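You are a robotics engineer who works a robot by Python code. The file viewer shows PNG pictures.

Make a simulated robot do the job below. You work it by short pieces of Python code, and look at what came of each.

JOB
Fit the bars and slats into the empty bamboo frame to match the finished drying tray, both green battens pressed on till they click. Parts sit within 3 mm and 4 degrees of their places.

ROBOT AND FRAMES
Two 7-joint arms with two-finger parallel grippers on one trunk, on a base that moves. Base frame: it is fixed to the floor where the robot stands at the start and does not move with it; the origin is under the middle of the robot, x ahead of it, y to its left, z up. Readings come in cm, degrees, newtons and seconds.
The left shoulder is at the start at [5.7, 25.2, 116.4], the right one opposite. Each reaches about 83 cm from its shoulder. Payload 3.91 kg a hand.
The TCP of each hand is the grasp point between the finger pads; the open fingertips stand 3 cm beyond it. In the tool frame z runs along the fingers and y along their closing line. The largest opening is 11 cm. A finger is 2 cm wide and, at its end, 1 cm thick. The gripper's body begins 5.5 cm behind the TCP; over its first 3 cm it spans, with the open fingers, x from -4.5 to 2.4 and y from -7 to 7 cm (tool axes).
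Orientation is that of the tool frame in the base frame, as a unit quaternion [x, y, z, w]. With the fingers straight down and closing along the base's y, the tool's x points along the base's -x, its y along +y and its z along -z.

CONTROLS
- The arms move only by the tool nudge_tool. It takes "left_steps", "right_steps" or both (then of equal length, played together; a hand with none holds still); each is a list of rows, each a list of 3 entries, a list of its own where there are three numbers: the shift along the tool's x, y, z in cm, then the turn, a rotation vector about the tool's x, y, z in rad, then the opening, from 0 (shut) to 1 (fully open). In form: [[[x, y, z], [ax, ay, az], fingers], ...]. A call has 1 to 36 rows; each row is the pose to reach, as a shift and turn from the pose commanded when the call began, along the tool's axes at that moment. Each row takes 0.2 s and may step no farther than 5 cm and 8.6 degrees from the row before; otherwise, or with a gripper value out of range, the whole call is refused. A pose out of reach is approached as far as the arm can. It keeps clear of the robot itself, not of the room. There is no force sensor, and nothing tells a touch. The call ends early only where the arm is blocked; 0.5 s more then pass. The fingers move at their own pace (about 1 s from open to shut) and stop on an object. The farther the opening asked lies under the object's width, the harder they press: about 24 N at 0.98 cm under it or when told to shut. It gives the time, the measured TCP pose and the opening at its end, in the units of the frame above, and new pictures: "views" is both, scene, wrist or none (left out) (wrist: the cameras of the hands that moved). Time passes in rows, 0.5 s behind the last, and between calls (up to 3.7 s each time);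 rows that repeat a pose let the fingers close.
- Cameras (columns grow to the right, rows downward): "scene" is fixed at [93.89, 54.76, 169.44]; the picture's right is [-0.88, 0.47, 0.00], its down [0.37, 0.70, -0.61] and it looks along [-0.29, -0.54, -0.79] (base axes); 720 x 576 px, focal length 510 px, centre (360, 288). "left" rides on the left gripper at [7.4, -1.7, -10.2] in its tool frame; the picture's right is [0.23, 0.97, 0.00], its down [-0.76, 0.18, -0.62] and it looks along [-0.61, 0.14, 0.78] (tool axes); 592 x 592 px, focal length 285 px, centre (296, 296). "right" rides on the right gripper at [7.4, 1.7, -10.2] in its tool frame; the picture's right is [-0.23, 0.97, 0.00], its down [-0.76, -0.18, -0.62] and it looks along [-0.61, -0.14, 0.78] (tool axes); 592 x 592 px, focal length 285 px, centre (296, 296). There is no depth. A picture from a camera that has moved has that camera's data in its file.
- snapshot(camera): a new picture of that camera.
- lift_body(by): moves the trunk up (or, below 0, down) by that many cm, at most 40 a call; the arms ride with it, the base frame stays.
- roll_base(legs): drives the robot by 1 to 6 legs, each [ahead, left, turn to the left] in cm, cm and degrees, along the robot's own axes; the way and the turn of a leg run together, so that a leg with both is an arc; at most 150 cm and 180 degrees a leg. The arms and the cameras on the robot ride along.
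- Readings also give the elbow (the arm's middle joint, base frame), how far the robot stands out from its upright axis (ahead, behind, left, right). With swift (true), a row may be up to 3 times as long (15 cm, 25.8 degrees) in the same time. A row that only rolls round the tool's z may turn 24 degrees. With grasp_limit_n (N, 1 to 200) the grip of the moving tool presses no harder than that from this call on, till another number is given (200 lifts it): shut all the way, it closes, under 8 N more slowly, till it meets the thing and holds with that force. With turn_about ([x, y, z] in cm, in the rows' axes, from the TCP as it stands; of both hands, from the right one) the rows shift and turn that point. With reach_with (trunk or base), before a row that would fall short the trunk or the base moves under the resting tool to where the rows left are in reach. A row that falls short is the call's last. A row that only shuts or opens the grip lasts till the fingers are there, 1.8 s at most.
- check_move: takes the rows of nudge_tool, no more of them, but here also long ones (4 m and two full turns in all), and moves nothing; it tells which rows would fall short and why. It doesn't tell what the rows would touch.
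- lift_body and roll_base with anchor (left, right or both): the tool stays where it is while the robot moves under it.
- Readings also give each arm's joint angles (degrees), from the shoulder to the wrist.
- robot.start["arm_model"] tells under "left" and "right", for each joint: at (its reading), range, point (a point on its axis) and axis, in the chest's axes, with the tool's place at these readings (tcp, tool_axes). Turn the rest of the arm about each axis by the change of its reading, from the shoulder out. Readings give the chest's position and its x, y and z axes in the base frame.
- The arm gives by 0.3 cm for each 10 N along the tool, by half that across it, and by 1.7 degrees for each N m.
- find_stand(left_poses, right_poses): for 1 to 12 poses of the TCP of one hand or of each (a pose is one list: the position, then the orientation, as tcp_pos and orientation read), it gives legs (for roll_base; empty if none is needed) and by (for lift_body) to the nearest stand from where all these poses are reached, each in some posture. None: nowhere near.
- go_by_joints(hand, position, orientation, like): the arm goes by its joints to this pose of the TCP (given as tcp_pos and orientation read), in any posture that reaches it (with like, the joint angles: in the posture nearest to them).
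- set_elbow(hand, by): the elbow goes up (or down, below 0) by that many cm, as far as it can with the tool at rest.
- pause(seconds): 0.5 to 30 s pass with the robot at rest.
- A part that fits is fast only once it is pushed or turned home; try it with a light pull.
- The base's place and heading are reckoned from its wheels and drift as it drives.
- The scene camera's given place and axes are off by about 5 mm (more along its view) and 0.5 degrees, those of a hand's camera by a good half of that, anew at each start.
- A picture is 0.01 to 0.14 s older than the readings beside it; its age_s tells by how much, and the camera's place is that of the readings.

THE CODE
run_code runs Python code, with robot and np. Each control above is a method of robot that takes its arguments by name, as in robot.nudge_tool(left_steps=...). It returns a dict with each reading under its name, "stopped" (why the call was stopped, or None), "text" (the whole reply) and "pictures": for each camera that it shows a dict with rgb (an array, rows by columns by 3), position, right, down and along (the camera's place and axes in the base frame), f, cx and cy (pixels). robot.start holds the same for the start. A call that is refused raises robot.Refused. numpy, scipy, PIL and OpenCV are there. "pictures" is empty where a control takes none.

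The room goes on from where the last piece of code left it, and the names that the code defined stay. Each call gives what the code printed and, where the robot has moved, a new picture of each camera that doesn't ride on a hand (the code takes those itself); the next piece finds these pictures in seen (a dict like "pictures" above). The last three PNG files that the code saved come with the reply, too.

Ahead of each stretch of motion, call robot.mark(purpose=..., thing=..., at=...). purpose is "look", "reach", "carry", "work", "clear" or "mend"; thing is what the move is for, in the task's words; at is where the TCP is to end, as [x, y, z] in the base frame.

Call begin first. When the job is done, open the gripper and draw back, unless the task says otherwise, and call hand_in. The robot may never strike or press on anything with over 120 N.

Request:
begin()

```text
The code runs in /workdir/runs/start0.
clock: 0.0
left_tcp_pos: [42.68, 6.76, 120.44]
left_orientation: [0.001, 1.0, -0.001, 0.0]
left_gripper_width: 11.02
left_joint angles: [131.6, 20.4, -71.3, 95.8, -69.7, 112.0, -97.8]
left_elbow: [35.85, 33.94, 126.94]
right_tcp_pos: [35.75, -24.36, 117.92]
right_orientation: [0.0, 1.0, 0.0, 0.001]
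right_gripper_width: 10.97
right_joint angles: [11.2, 139.1, 36.3, 121.9, -41.5, 77.3, -131.9]
right_elbow: [13.84, -45.38, 141.57]
trunk travel left (down, up): [-42.5, 8.9]
robot x, y, heading: [0.01, -0.41, 0.1]
stands out: [47.4, 28.0, 41.1, 53.4]
chest position: [3.74, 0.05, 117.3]
chest axes: [[0.913, 0.0, -0.4079], [0.0, 1.0, 0.0], [0.4079, 0.0, 0.913]]
at 0 s; pictures: scene
```

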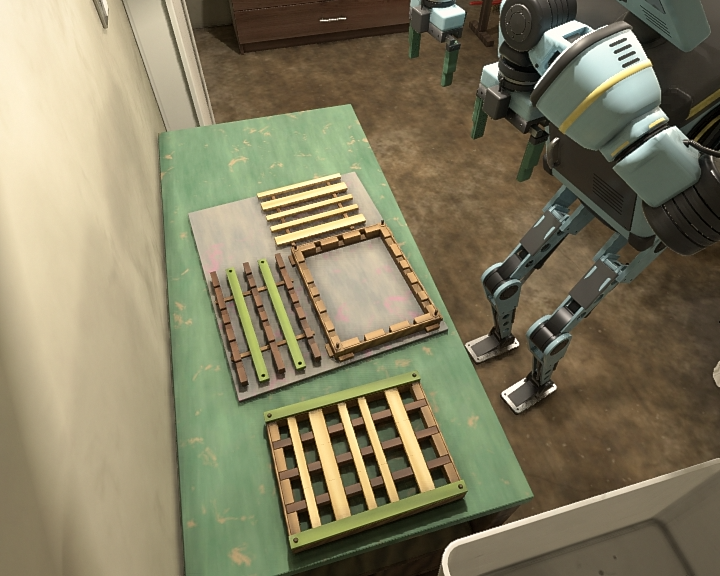

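```python
import numpy as np, cv2
from PIL import Image
print(robot.start.keys())
print(robot.start['text'])
p=robot.start['pictures']['scene']
print({k:v for k,v in p.items() if k!='rgb'})
im=Image.fromarray(p['rgb'])
im.crop((180,150,480,420)).resize((1500,1350),Image.LANCZOS).save('a.png')
im.crop((240,350,490,570)).resize((1500,1320),Image.LANCZOS).save('b.png')
l=robot.snapshot(camera='left'); r=robot.snapshot(camera='right')
print(l['text'])
Image.fromarray(np.hstack([l['pictures']['left']['rgb'],r['pictures']['right']['rgb']])).save('c.png')
print(robot.start['arm_model'])
```

```text
dict_keys(['stopped', 'text', 'clock', 'left_tcp_pos', 'left_orientation', 'left_gripper_width', 'left_joint angles', 'left_elbow', 'right_tcp_pos', 'right_orientation', 'right_gripper_width', 'right_joint angles', 'right_elbow', 'trunk travel left (down, up)', 'robot x, y, heading', 'stands out', 'chest position', 'chest axes', 'pictures', 'arm_model'])
clock: 0.0
left_tcp_pos: [42.68, 6.76, 120.44]
left_orientation: [0.001, 1.0, -0.001, 0.0]
left_gripper_width: 11.02
left_joint angles: [131.6, 20.4, -71.3, 95.8, -69.7, 112.0, -97.8]
left_elbow: [35.85, 33.94, 126.94]
right_tcp_pos: [35.75, -24.36, 117.92]
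right_orientation: [0.0, 1.0, 0.0, 0.001]
right_gripper_width: 10.97
right_joint angles: [11.2, 139.1, 36.3, 121.9, -41.5, 77.3, -131.9]
right_elbow: [13.84, -45.38, 141.57]
trunk travel left (down, up): [-42.5, 8.9]
robot x, y, heading: [0.01, -0.41, 0.1]
stands out: [47.4, 28.0, 41.1, 53.4]
chest position: [3.74, 0.05, 117.3]
chest axes: [[0.913, 0.0, -0.4079], [0.0, 1.0, 0.0], [0.4079, 0.0, 0.913]]
{'position': array([ 93.89,  54.76, 169.44]), 'right': array([-0.8824,  0.4706,  0.    ]), 'down': array([ 0.3724,  0.6982, -0.6114]), 'along': array([-0.2877, -0.5394, -0.7913]), 'f': 510.0, 'cx': 360.0, 'cy': 288.0, 'age_s': 0.067}
taken
{'left': {'at': [131.61, 20.42, -71.25, 95.81, -69.66, 112.04, -97.83], 'range': [[-66.0, 170.0], [-23.0, 147.0], [-147.0, 147.0], [2.0, 144.0], [-164.0, 164.0], [-115.0, 115.0], [-172.0, 172.0]], 'point': [[2.0, 18.2, 0.0], [2.0, 25.2, 0.0], [9.0, 28.68, 6.21], [25.42, 34.15, 22.09], [27.15, 25.89, 27.96], [26.37, 6.71, 36.2], [28.61, 6.71, 31.18]], 'axis': [[0.0, -1.0, 0.0], [-0.664, 0.0, 0.7477], [-0.7007, -0.3489, -0.6223], [0.7126, -0.3012, -0.6336], [0.0375, 0.9182, -0.3943], [0.9045, 0.1366, 0.4039], [-0.4078, 0.0001, 0.9131]], 'slides': [False, False, False, False, False, False, False], 'tcp': [34.12, 6.71, 18.85], 'tool_axes': [[-0.9131, -0.0003, -0.4078], [-0.0002, 1.0, -0.0002], [0.4078, -0.0001, -0.9131]]}, 'right': {'at': [11.24, 139.08, 36.32, 121.86, -41.49, 77.29, -131.92], 'range': [[-66.0, 170.0], [-23.0, 147.0], [-147.0, 147.0], [2.0, 144.0], [-164.0, 164.0], [-115.0, 115.0], [-172.0, 172.0]], 'point': [[2.0, -18.2, 0.0], [2.0, -25.2, 0.0], [0.53, -31.74, 7.4], [-0.76, -45.65, 26.28], [6.73, -39.48, 29.66], [21.04, -24.32, 31.02], [23.28, -24.32, 26.0]], 'axis': [[0.0, -1.0, 0.0], [-0.9808, 0.0, -0.1948], [-0.1472, -0.6549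, 0.7412], [-0.6837, 0.6089, 0.4022], [0.6848, 0.7258, 0.0652], [-0.6793, 0.6681, -0.3037], [0.4082, 0.0, -0.9129]], 'slides': [False, False, False, False, False, False, False], 'tcp': [28.79, -24.32, 13.68], 'tool_axes': [[-0.9129, 0.0, -0.4082], [0.0, 1.0, 0.0], [0.4082, 0.0, -0.9129]]}}
at 0 s; pictures: a.png, b.png, c.png
```

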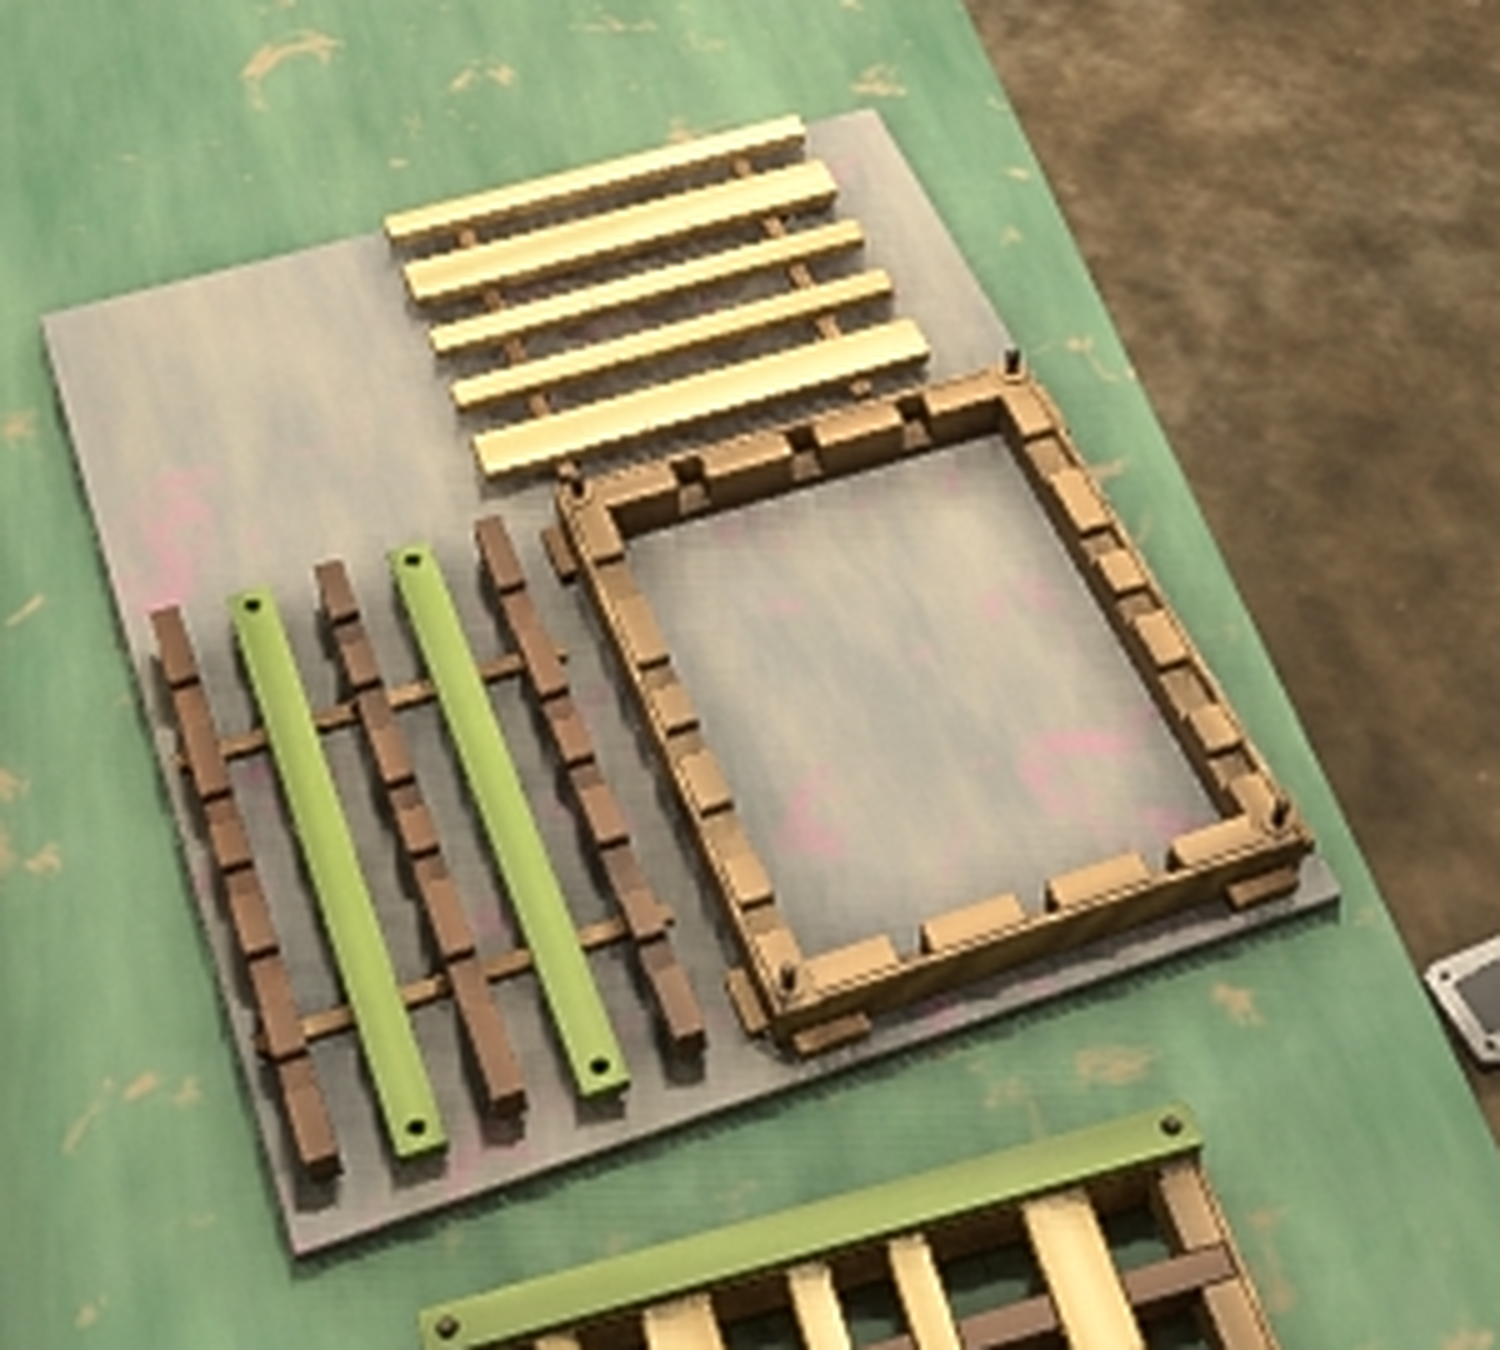

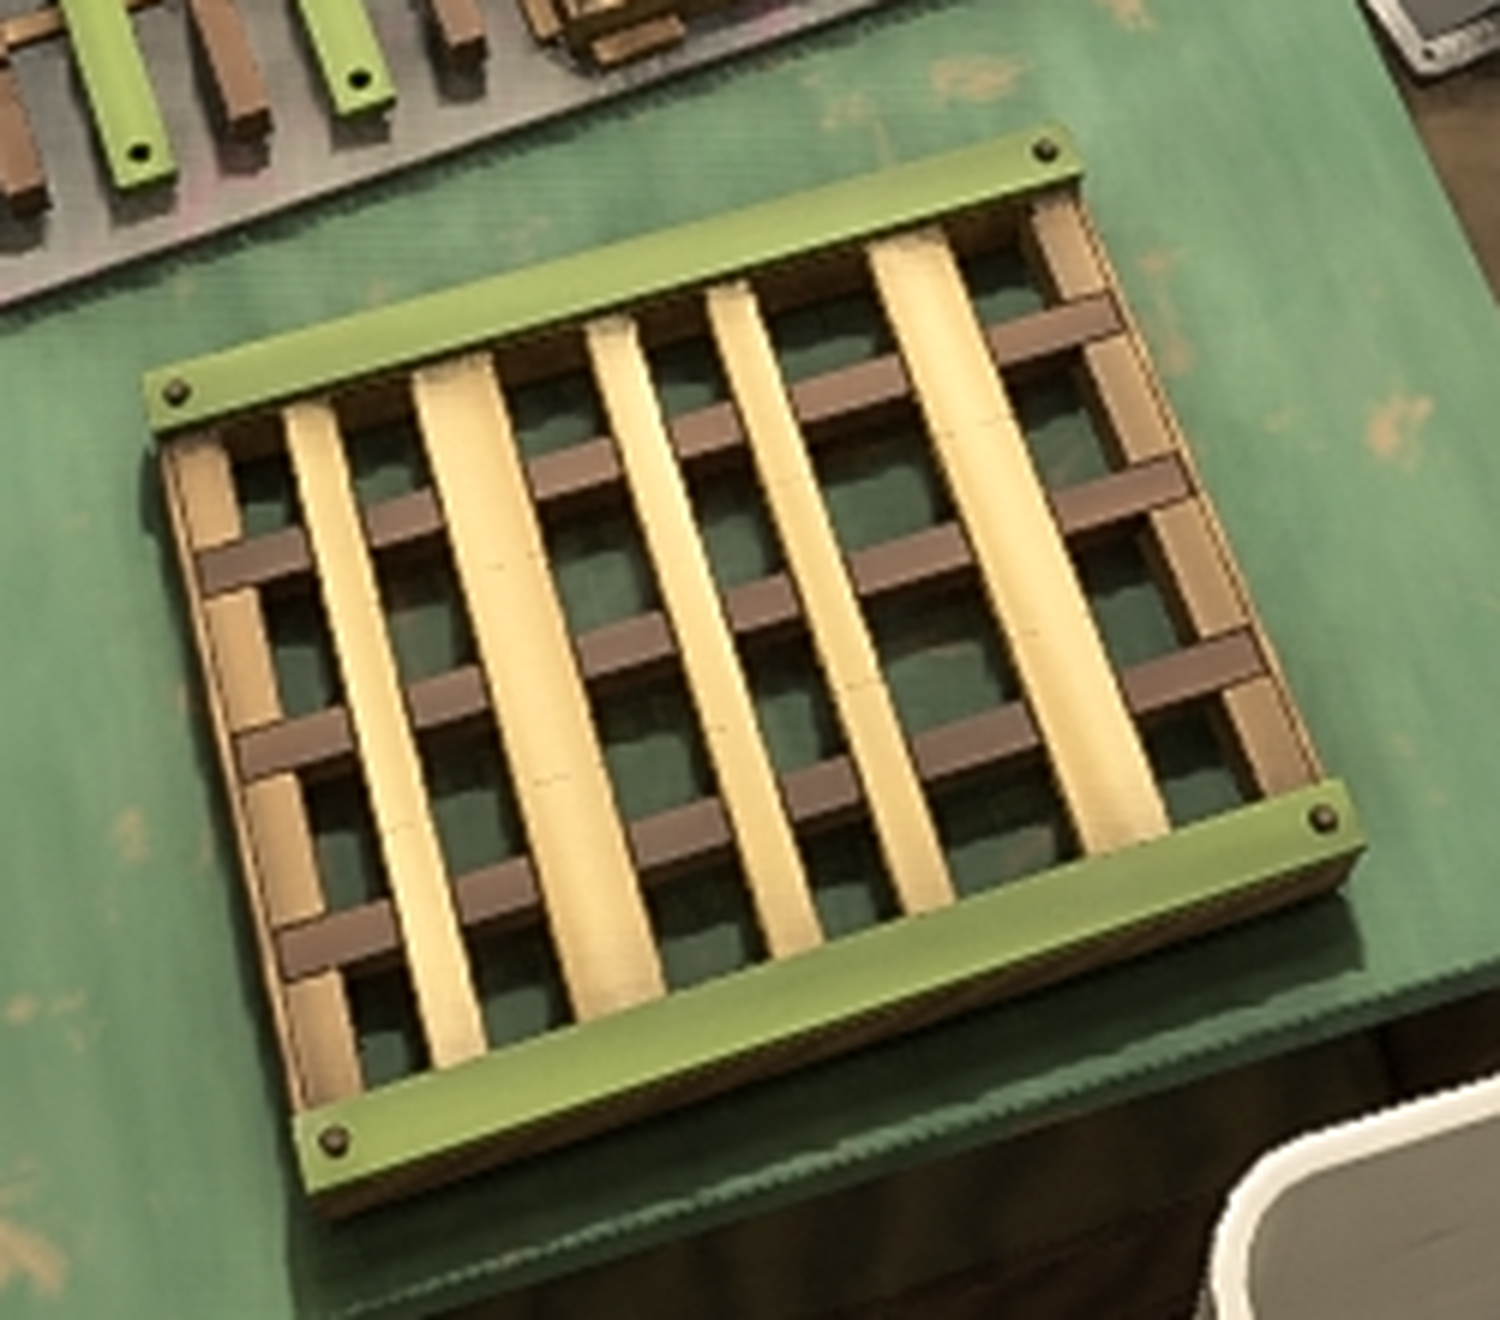

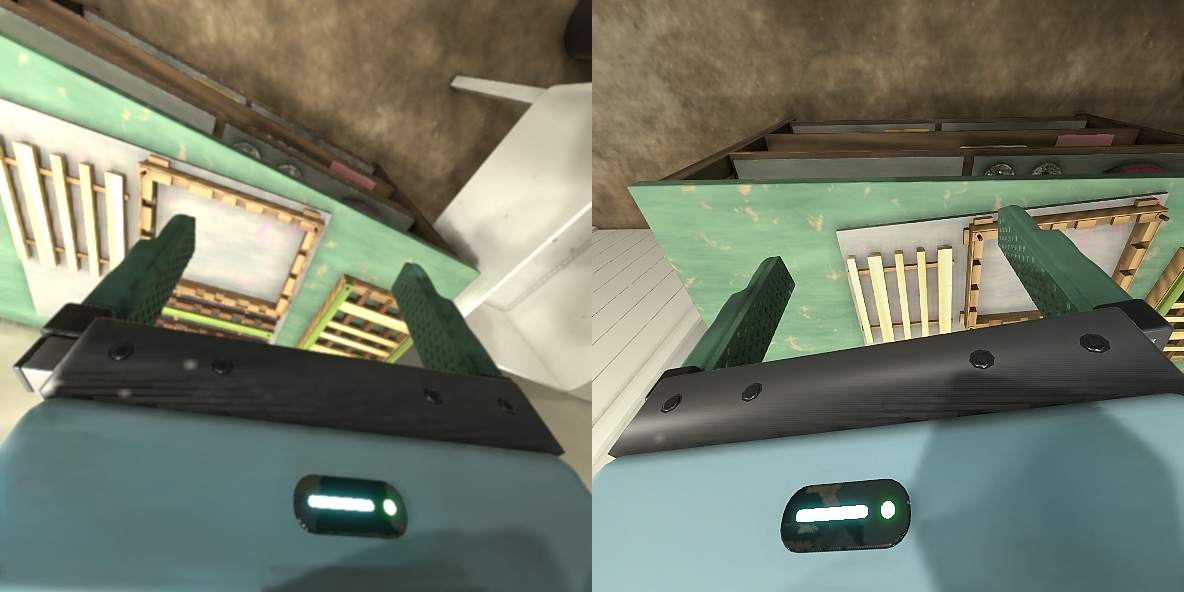

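```python
from scipy.spatial.transform import Rotation as Rot
def avg(cam,n=6):
    ps=[robot.snapshot(camera=cam)['pictures'][cam] for i in range(n)]
    p=dict(ps[-1]); p['rgb']=np.mean([q['rgb'].astype(float) for q in ps],0).round().astype(np.uint8)
    return p
def crop(p,box,s,name,grid=10,pts=None,lines=None):
    rgb=p['rgb'] if isinstance(p,dict) else p
    x0,y0,x1,y1=box
    M=np.array([[s,0,-(x0)*s+ (s-1)/2],[0,s,-(y0)*s+(s-1)/2]],float)
    im=cv2.warpAffine(rgb,M,(int((x1-x0)*s),int((y1-y0)*s)),flags=cv2.INTER_CUBIC)
    # coordinates: continuous, pixel i covers [i,i+1)
    if grid:
        for x in range((x0//grid+1)*grid,x1,grid):
            X=int((x-x0)*s); cv2.line(im,(X,0),(X,8),(255,0,0),1)
            if x%(2*grid)==0: cv2.putText(im,str(x),(X-14,22),cv2.FONT_HERSHEY_SIMPLEX,0.45,(255,0,0),1)
        for y in range((y0//grid+1)*grid,y1,grid):
            Y=int((y-y0)*s); cv2.line(im,(0,Y),(8,Y),(255,0,0),1)
            if y%(2*grid)==0: cv2.putText(im,str(y),(10,Y+4),cv2.FONT_HERSHEY_SIMPLEX,0.45,(255,0,0),1)
    if pts is not None:
        for q in pts:
            cv2.circle(im,(int(round((q[0]-x0)*s*16)),int(round((q[1]-y0)*s*16))),32,(255,0,255),-1,cv2.LINE_AA,4)
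    if lines is not None:
        for a,b in lines:
            cv2.line(im,(int(round(((a[0]-x0)*s-.5)*16)),int(round(((a[1]-y0)*s-.5)*16))),(int(round(((b[0]-x0)*s-.5)*16)),int(round(((b[1]-y0)*s-.5)*16))),(0,0,255),1,cv2.LINE_AA,4)
    if name: Image.fromarray(im).save(name)
    return im
def ray(p,u,v):
    d=p['along']+p['right']*(u-p['cx'])/p['f']+p['down']*(v-p['cy'])/p['f']
    return d/np.linalg.norm(d)
def onz(p,u,v,z):
    d=ray(p,u,v); return p['position']+d*(z-p['position'][2])/d[2]
def proj(p,X):
    X=np.asarray(X,float)-p['position']
    z=X@p['along']
    return np.stack([p['cx']+p['f']*(X@p['right'])/z,p['cy']+p['f']*(X@p['down'])/z],-1)
def tri(obs):
    A=np.zeros((3,3));b=np.zeros(3)
    for p,u,v in obs:
        d=ray(p,u,v);M=np.eye(3)-np.outer(d,d);A+=M;b+=M@p['position']
    X=np.linalg.solve(A,b)
    return X,[np.round(proj(p,X)-[u,v],1) for p,u,v in obs]
S0=avg('scene');L0=avg('left');R0=avg('right')
for q in (L0,R0): print({k:v for k,v in q.items() if k!='rgb'})
crop(L0,(0,90,420,370),4,'a.png'); crop(R0,(220,170,592,370),4,'b.png'); crop(S0,(180,150,480,420),5,'c.png')
```

```text
{'position': array([ 35.35,   4.91, 130.61]), 'right': array([-0.228 ,  0.9737,  0.0012]), 'down': array([0.7617, 0.1776, 0.623 ]), 'along': array([ 0.6064,  0.1429, -0.7822]), 'f': 285.1, 'cx': 296.0, 'cy': 296.0, 'age_s': 0.041}
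{'position': array([ 28.29, -22.63, 128.21]), 'right': array([ 2.262e-01,  9.740e-01, -1.000e-04]), 'down': array([ 0.761 , -0.1767,  0.6243]), 'along': array([ 0.6081, -0.1413, -0.7812]), 'f': 285.1, 'cx': 296.0, 'cy': 296.0, 'age_s': 0.045}
at 0 s; pictures: a.png, b.png, c.png
```

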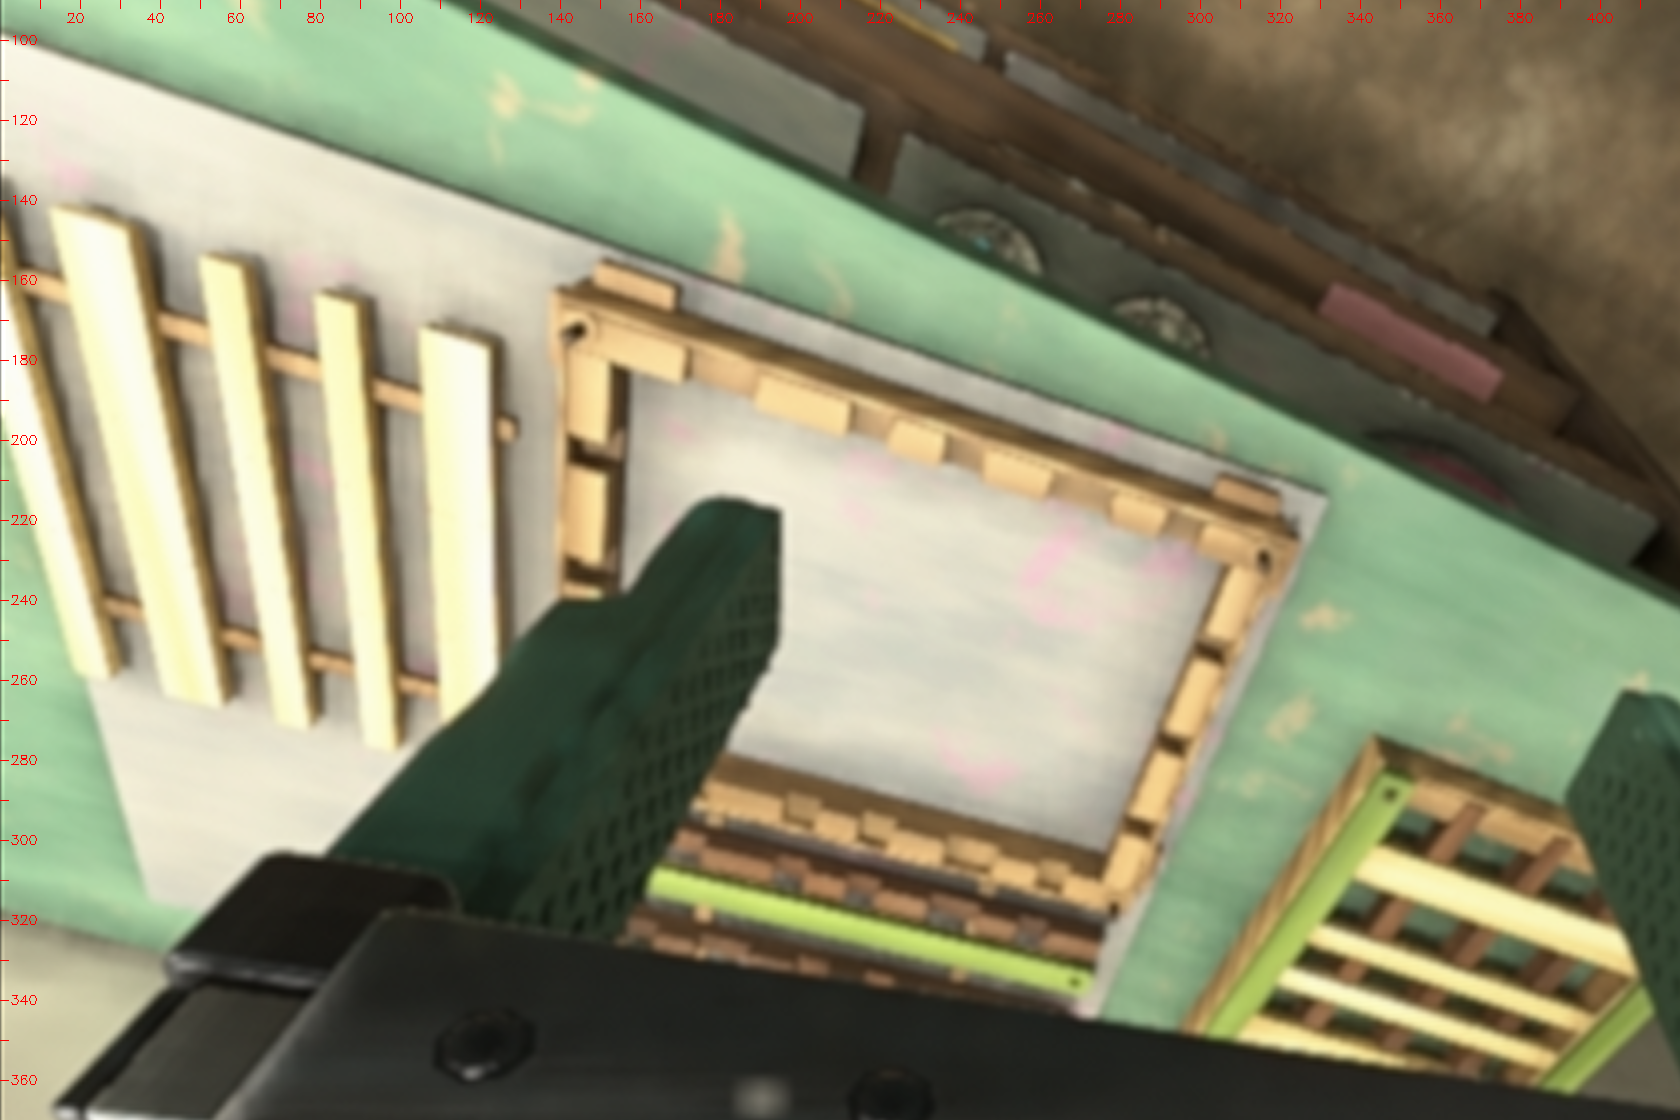

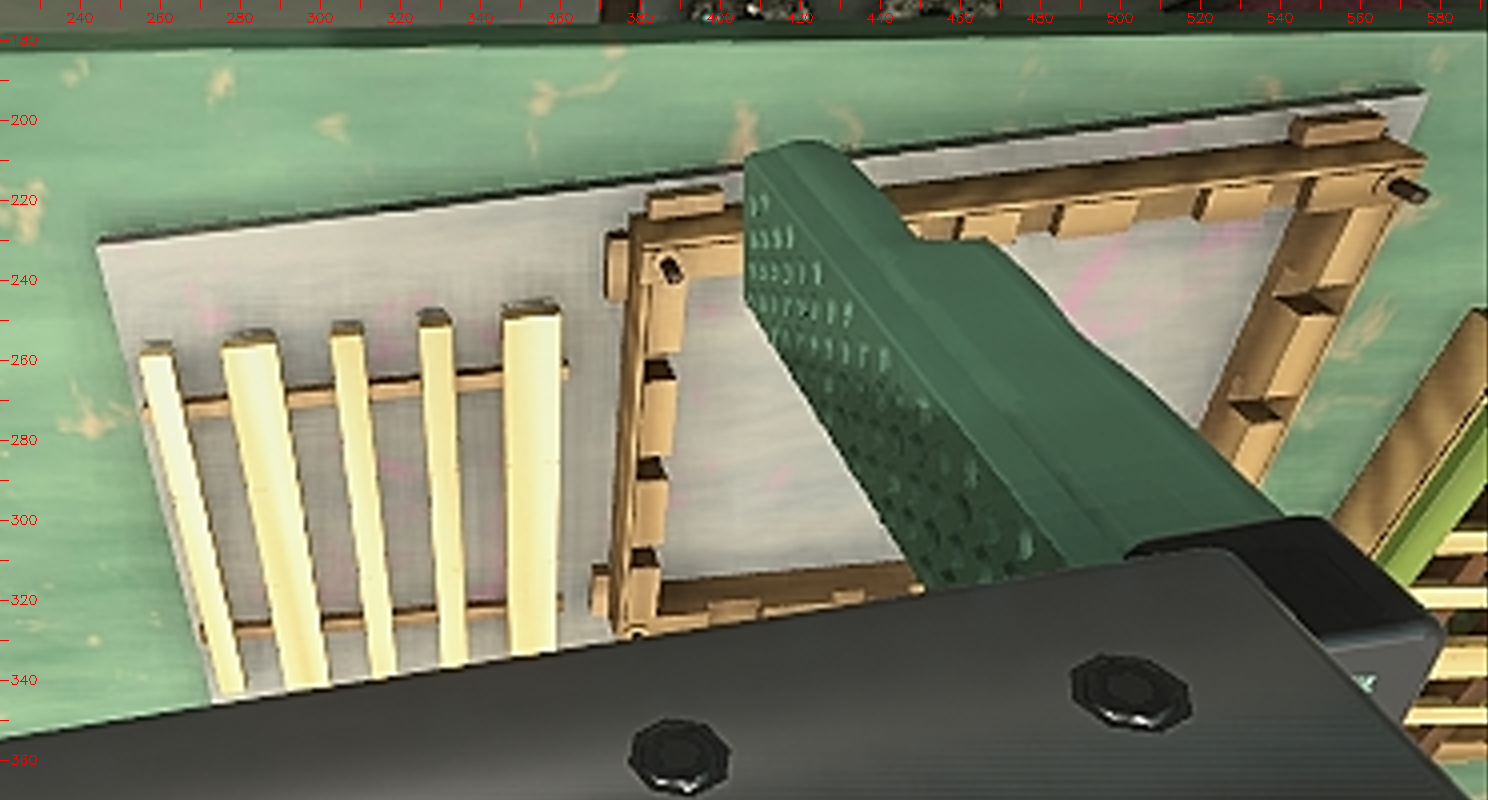

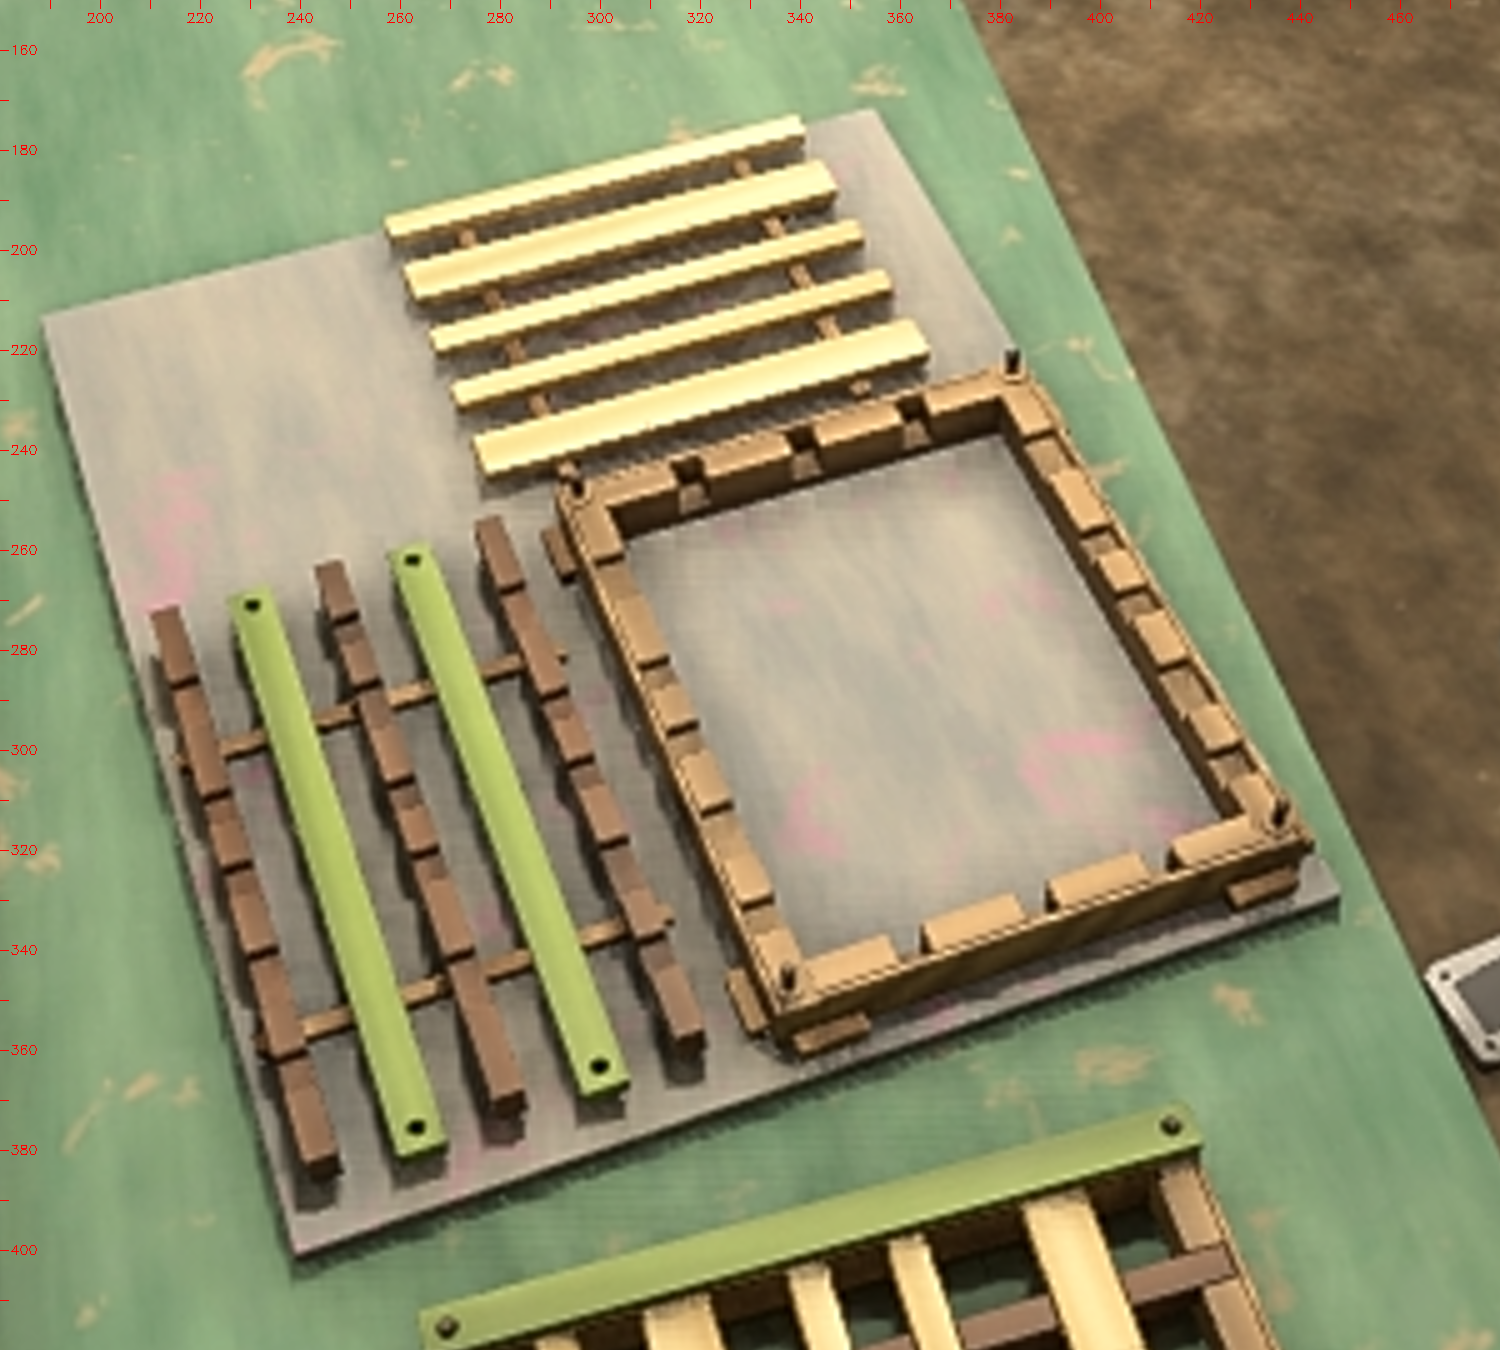

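```python
print(tri([(S0,447.8,329.3),(L0,332,213),(R0,576.5,193.5)]))
print(tri([(S0,355,172),(R0,244.5,231)]))
print(tri([(S0,382.5,220.7),(L0,143,173),(R0,388.5,239)]))
print(tri([(S0,436.3,310.3),(L0,316,231),(R0,575,219)]))
print(tri([(S0,299.8,363.3),(L0,268.7,335.5)]))
print(tri([(S0,414.3,375),(L0,347.5,288.5)]))
print(tri([(S0,188.5,213.5),(L0,38,315)]))
def rect(p,z,box,s,name=None,step=2,ang=0,org=(0,0)):
    # top view: picture up = +x (local), left = +y ; box=(x0,x1,y0,y1)
    x0,x1,y0,y1=box
    H=int((x1-x0)*s);W=int((y1-y0)*s)
    xs=x1-(np.arange(H)+.5)/s; ys=y1-(np.arange(W)+.5)/s
    X,Y=np.meshgrid(xs,ys,indexing='ij')
    c,sn=np.cos(np.radians(ang)),np.sin(np.radians(ang))
    P=np.stack([org[0]+c*X-sn*Y,org[1]+sn*X+c*Y,np.full_like(X,z)],-1)
    uv=proj(p,P)-0.5
    im=cv2.remap(p['rgb'],uv[...,0].astype(np.float32),uv[...,1].astype(np.float32),cv2.INTER_CUBIC)
    if step:
        for x in np.arange(np.ceil(x0/step)*step,x1,step):
            Yp=int((x1-x)*s); cv2.line(im,(0,Yp),(10,Yp),(255,0,0),1); cv2.putText(im,'%g'%x,(12,Yp+4),cv2.FONT_HERSHEY_SIMPLEX,0.45,(255,0,0),1)
        for y in np.arange(np.ceil(y0/step)*step,y1,step):
            Xp=int((y1-y)*s); cv2.line(im,(Xp,0),(Xp,10),(255,0,0),1); cv2.putText(im,'%g'%y,(Xp-10,24),cv2.FONT_HERSHEY_SIMPLEX,0.45,(255,0,0),1)
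    if name: Image.fromarray(im).save(name)
    return im
```

```text
(array([52.37130533, 14.84478014, 85.10597856]), [array([3.1, 0.6]), array([-1.4,  1. ]), array([-2.5,  1.7])])
(array([ 46.82151958, -35.74248436,  85.17839475]), [array([0.8, 0.6]), array([-0.8,  1.3])])
(array([ 51.32020961, -13.60170654,  89.08866481]), [array([1.9, 1.9]), array([-3.7,  0.4]), array([-0.3,  1.1])])
(array([54.04778923, 12.29498345, 89.42457291]), [array([2.9, 0.9]), array([-1.6,  0.4]), array([-2.1,  2.1])])
(array([81.69562865,  9.22241785, 87.00894559]), [array([1.9, 1.6]), array([-1.8,  0.9])])
(array([64.73104491, 21.40232724, 87.96784184]), [array([2. , 0.9]), array([-1.9,  0.8])])
(array([ 88.44112655, -40.07668933,  85.45470353]), [array([1.1, 2.2]), array([-3.2,  1.2])])
at 0 s; pictures: none, as the robot has not moved
```

```python
rect(S0,88,(42,100,-42,22),22,'a.png',step=5)
rect(S0,87.5,(56,98,14,50),32,'b.png',step=5)
rect(S0,86.7,(72,98,-20,16),40,'c.png',step=2)
```

```text
at 0 s; pictures: a.png, b.png, c.png
```

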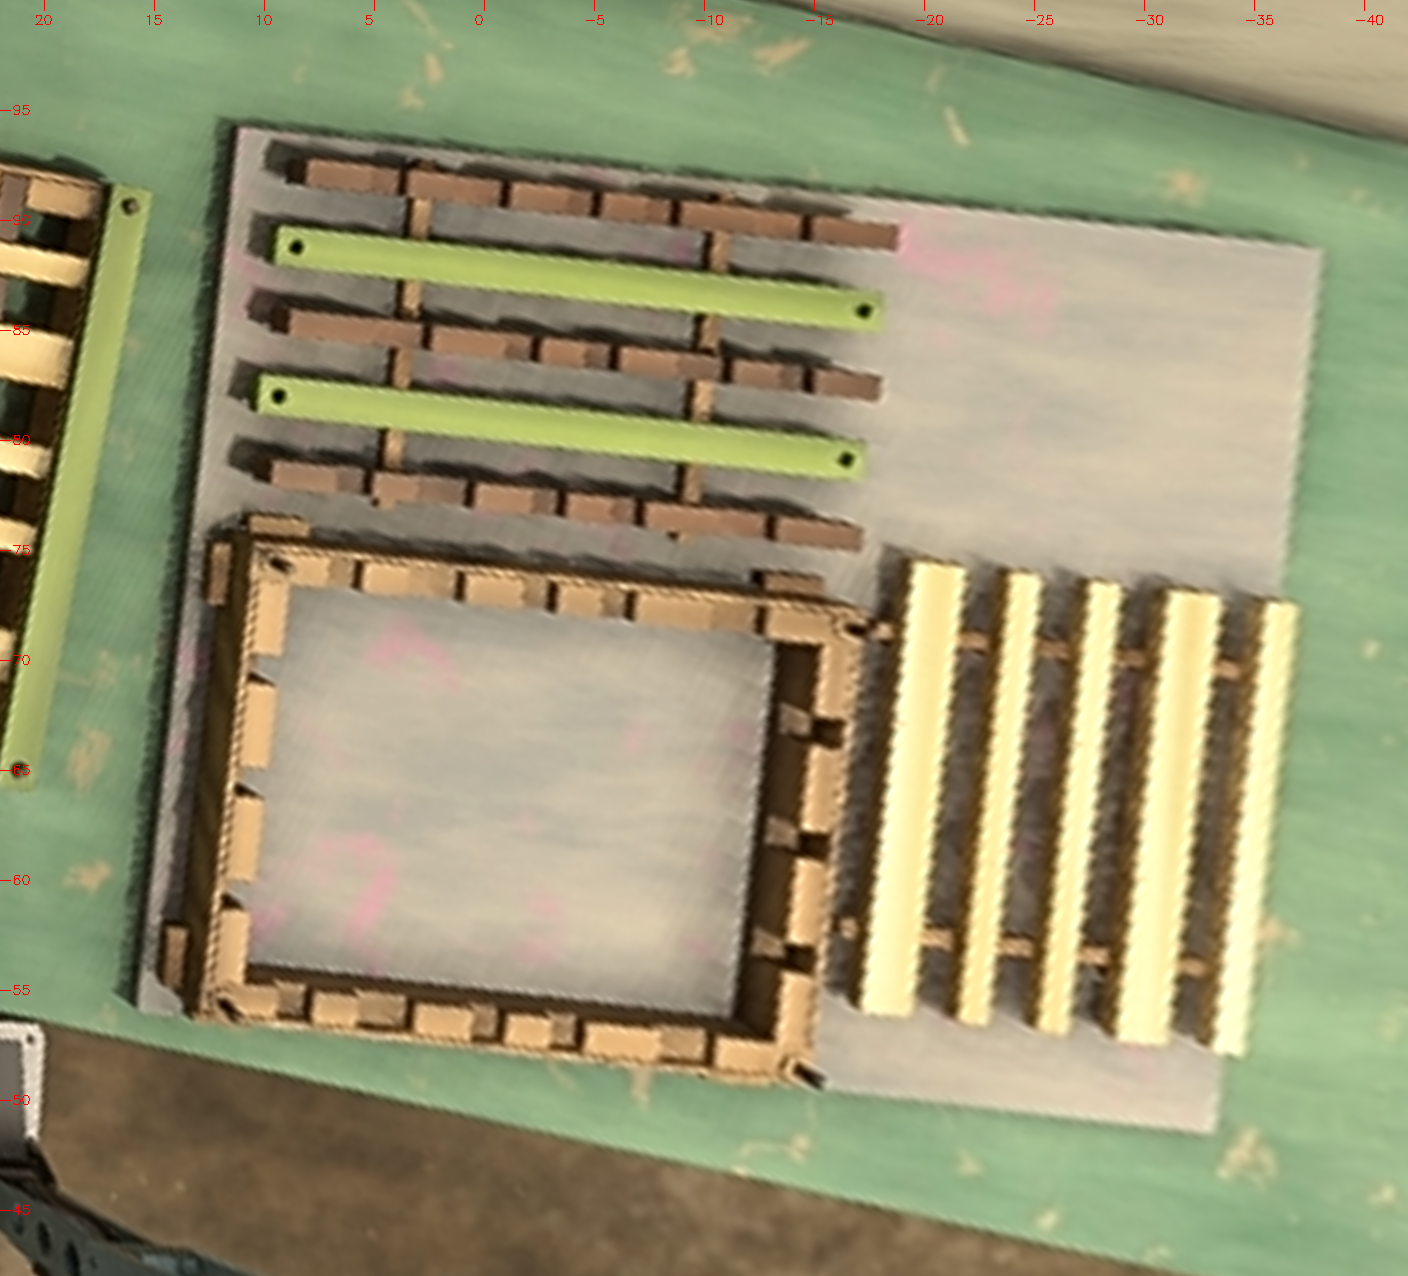

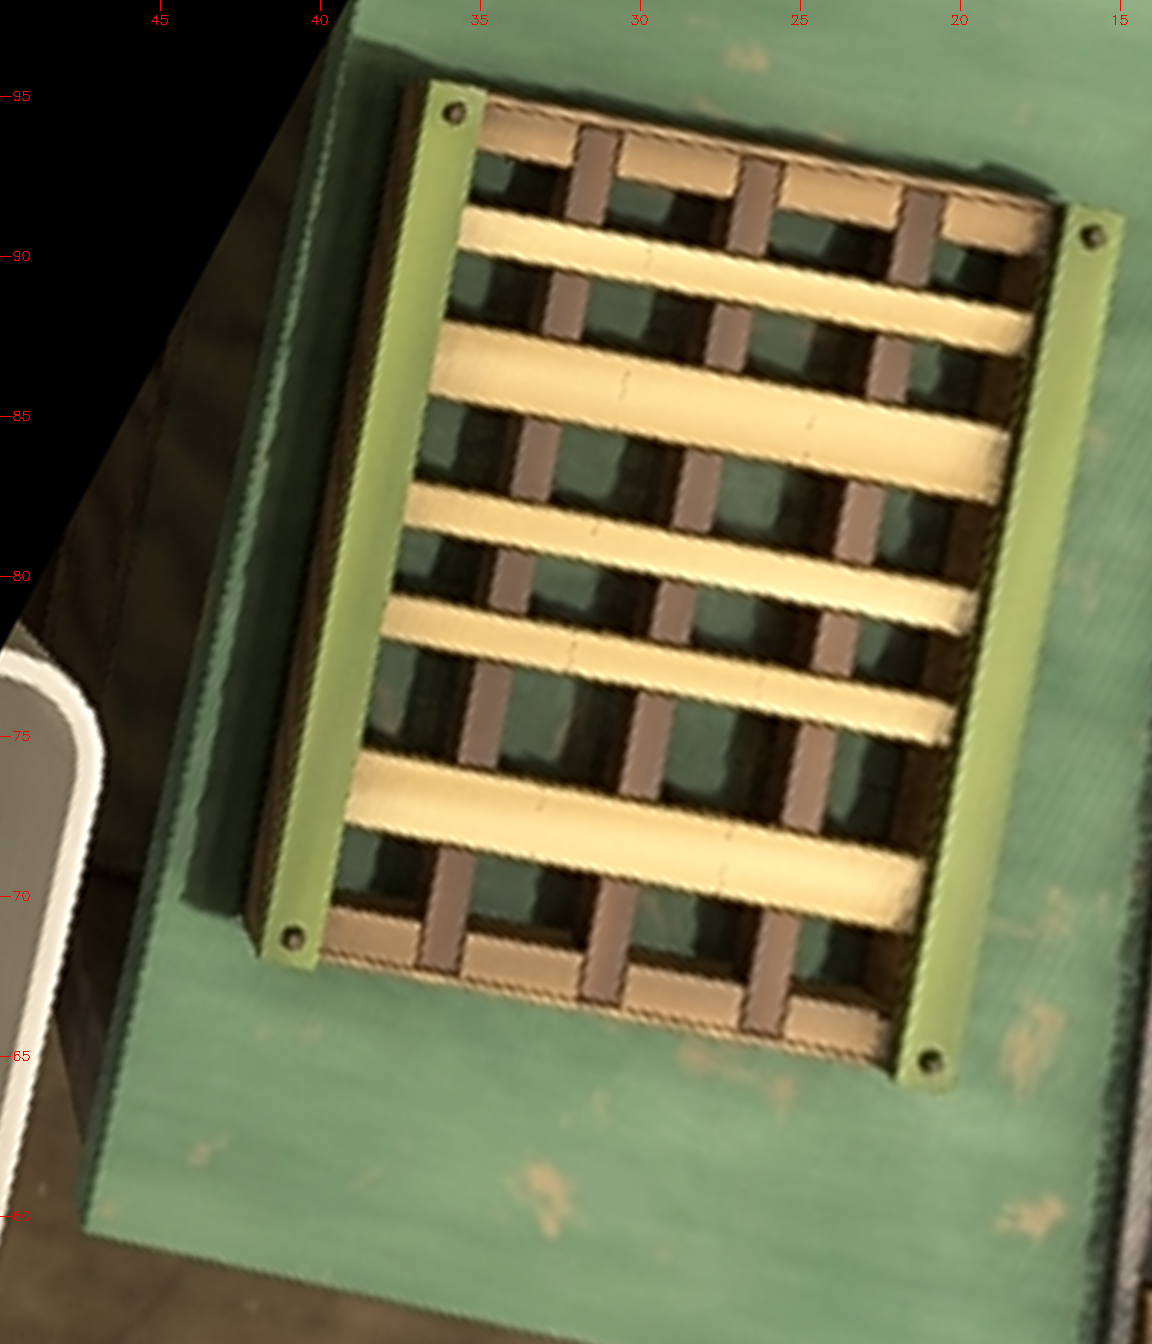

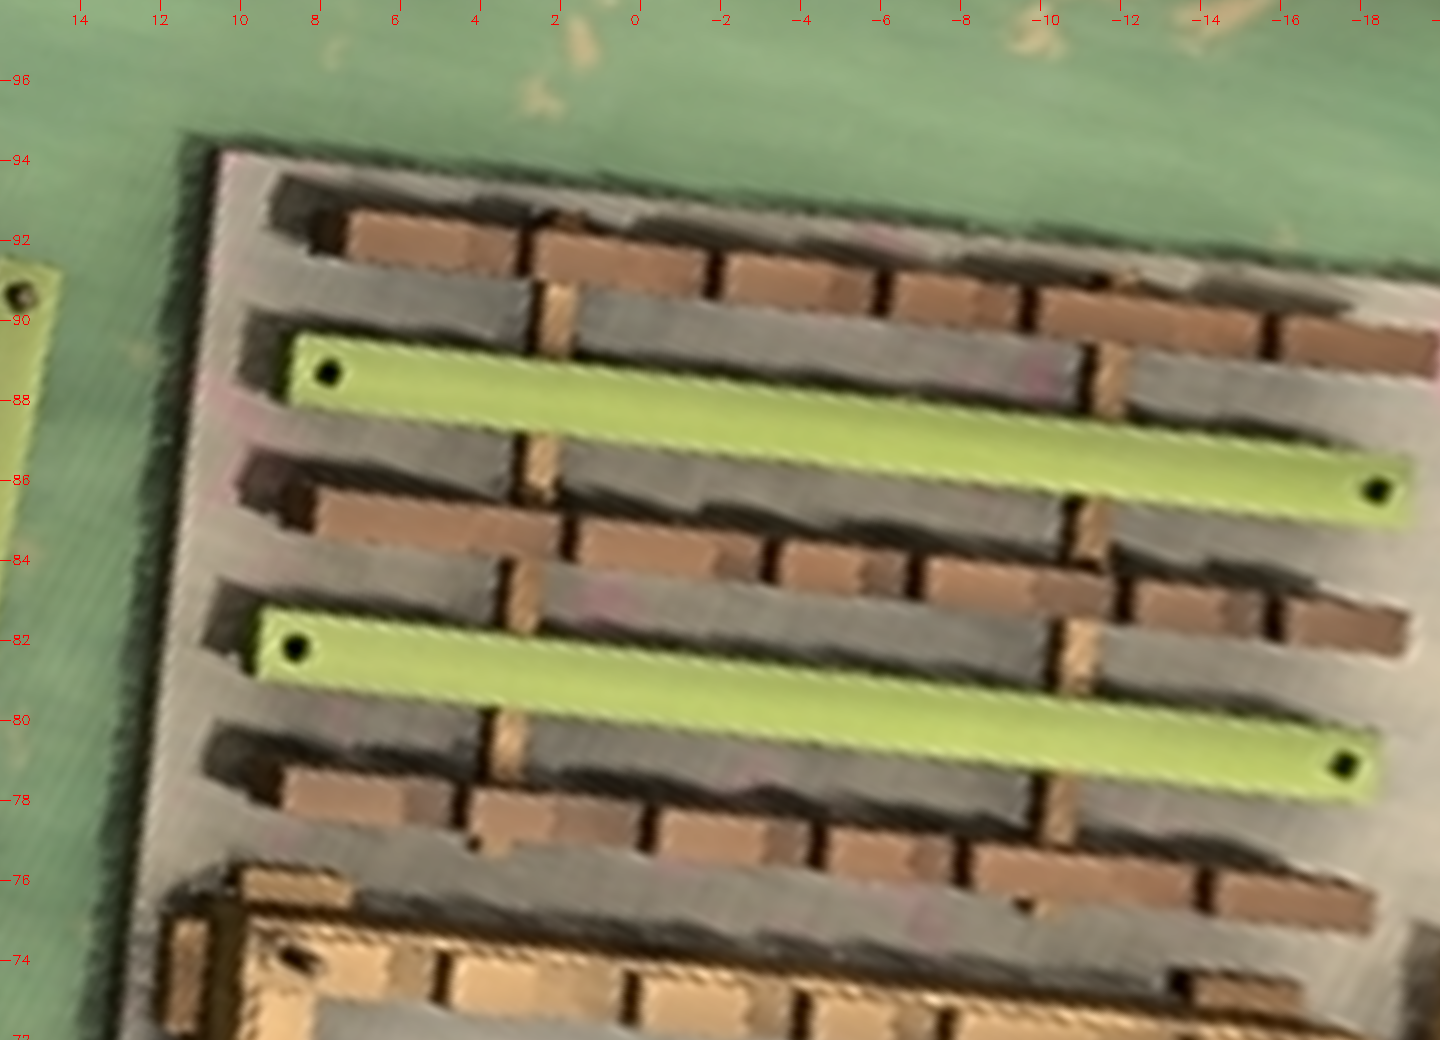

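```python
print('feet',onz(S0,466,346,3),onz(S0,477,361,3),onz(S0,502,392,3),onz(S0,515,411,3),onz(S0,519,343,3))
print('table',onz(S0,350,104,84.5),onz(S0,534,497,84.5),onz(S0,159,133,84.5))
print('knee',[onz(S0,485,275,z).round(1) for z in (30,40,50)],[onz(S0,530,330,z).round(1) for z in (30,40,50)])
def Rdown(yaw):  # yaw 0: default hand, fingers down closing along y
    return Rot.from_euler('z',yaw,degrees=True)*Rot.from_quat([0,1,0,0])
def pose(x,y,z,yaw): return [x,y,z]+list(map(float,Rdown(yaw).as_quat()))
for yb in (83.6,-96.4):
    P=[pose(91,-6,89.5,yb),pose(91,-6,97,yb),pose(54,-1,91,yb),pose(54,12,91,yb),pose(74,10,91,yb),pose(72,-16,91,yb),pose(84,-5,90,yb+180),pose(62,-35,89.5,-6.4),pose(62,8,90,-6.4)]
    print(robot.find_stand(right_poses=P)['text'])
s=robot.snapshot(camera='scene'); print(s.keys())
print({k:v for k,v in robot.start.items() if k not in('pictures','text','arm_model')})
crop(S0,(400,0,720,440),3,'a.png')
```

```text
feet [ 10.99220856 -15.26787389   3.        ] [11.15833321 -8.0233852   3.        ] [10.76837145  6.42723257  3.        ] [11.25710172 14.33856115  3.        ] [-7.58536793 -6.86364954  3.        ]
table [ 33.65025483 -64.38281763  84.5       ] [58.33224057 47.20097278 84.5       ] [ 86.43933418 -76.69669524  84.5       ]
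knee [array([  1.6, -24.7,  30. ]), array([  8.2, -19. ,  40. ]), array([ 14.8, -13.3,  50. ])] [array([ 2.6,  0.9, 30. ]), array([ 9.1,  4.8, 40. ]), array([15.7,  8.6, 50. ])]
legs: [[15.0, 0.0, 0.0], [0.0, 0.0, 30.0]]
by: -10.0
legs: [[15.0, 0.0, 0.0], [0.0, 0.0, 30.0]]
by: -10.0
dict_keys(['stopped', 'text', 'taken', 'pictures'])
{'stopped': None, 'clock': 0.0, 'left_tcp_pos': [42.68, 6.76, 120.44], 'left_orientation': [0.001, 1.0, -0.001, 0.0], 'left_gripper_width': 11.02, 'left_joint angles': [131.6, 20.4, -71.3, 95.8, -69.7, 112.0, -97.8], 'left_elbow': [35.85, 33.94, 126.94], 'right_tcp_pos': [35.75, -24.36, 117.92], 'right_orientation': [0.0, 1.0, 0.0, 0.001], 'right_gripper_width': 10.97, 'right_joint angles': [11.2, 139.1, 36.3, 121.9, -41.5, 77.3, -131.9], 'right_elbow': [13.84, -45.38, 141.57], 'trunk travel left (down, up)': [-42.5, 8.9], 'robot x, y, heading': [0.01, -0.41, 0.1], 'stands out': [47.4, 28.0, 41.1, 53.4], 'chest position': [3.74, 0.05, 117.3], 'chest axes': [[0.913, 0.0, -0.4079], [0.0, 1.0, 0.0], [0.4079, 0.0, 0.913]]}
at 0 s; pictures: scene, a.png
```

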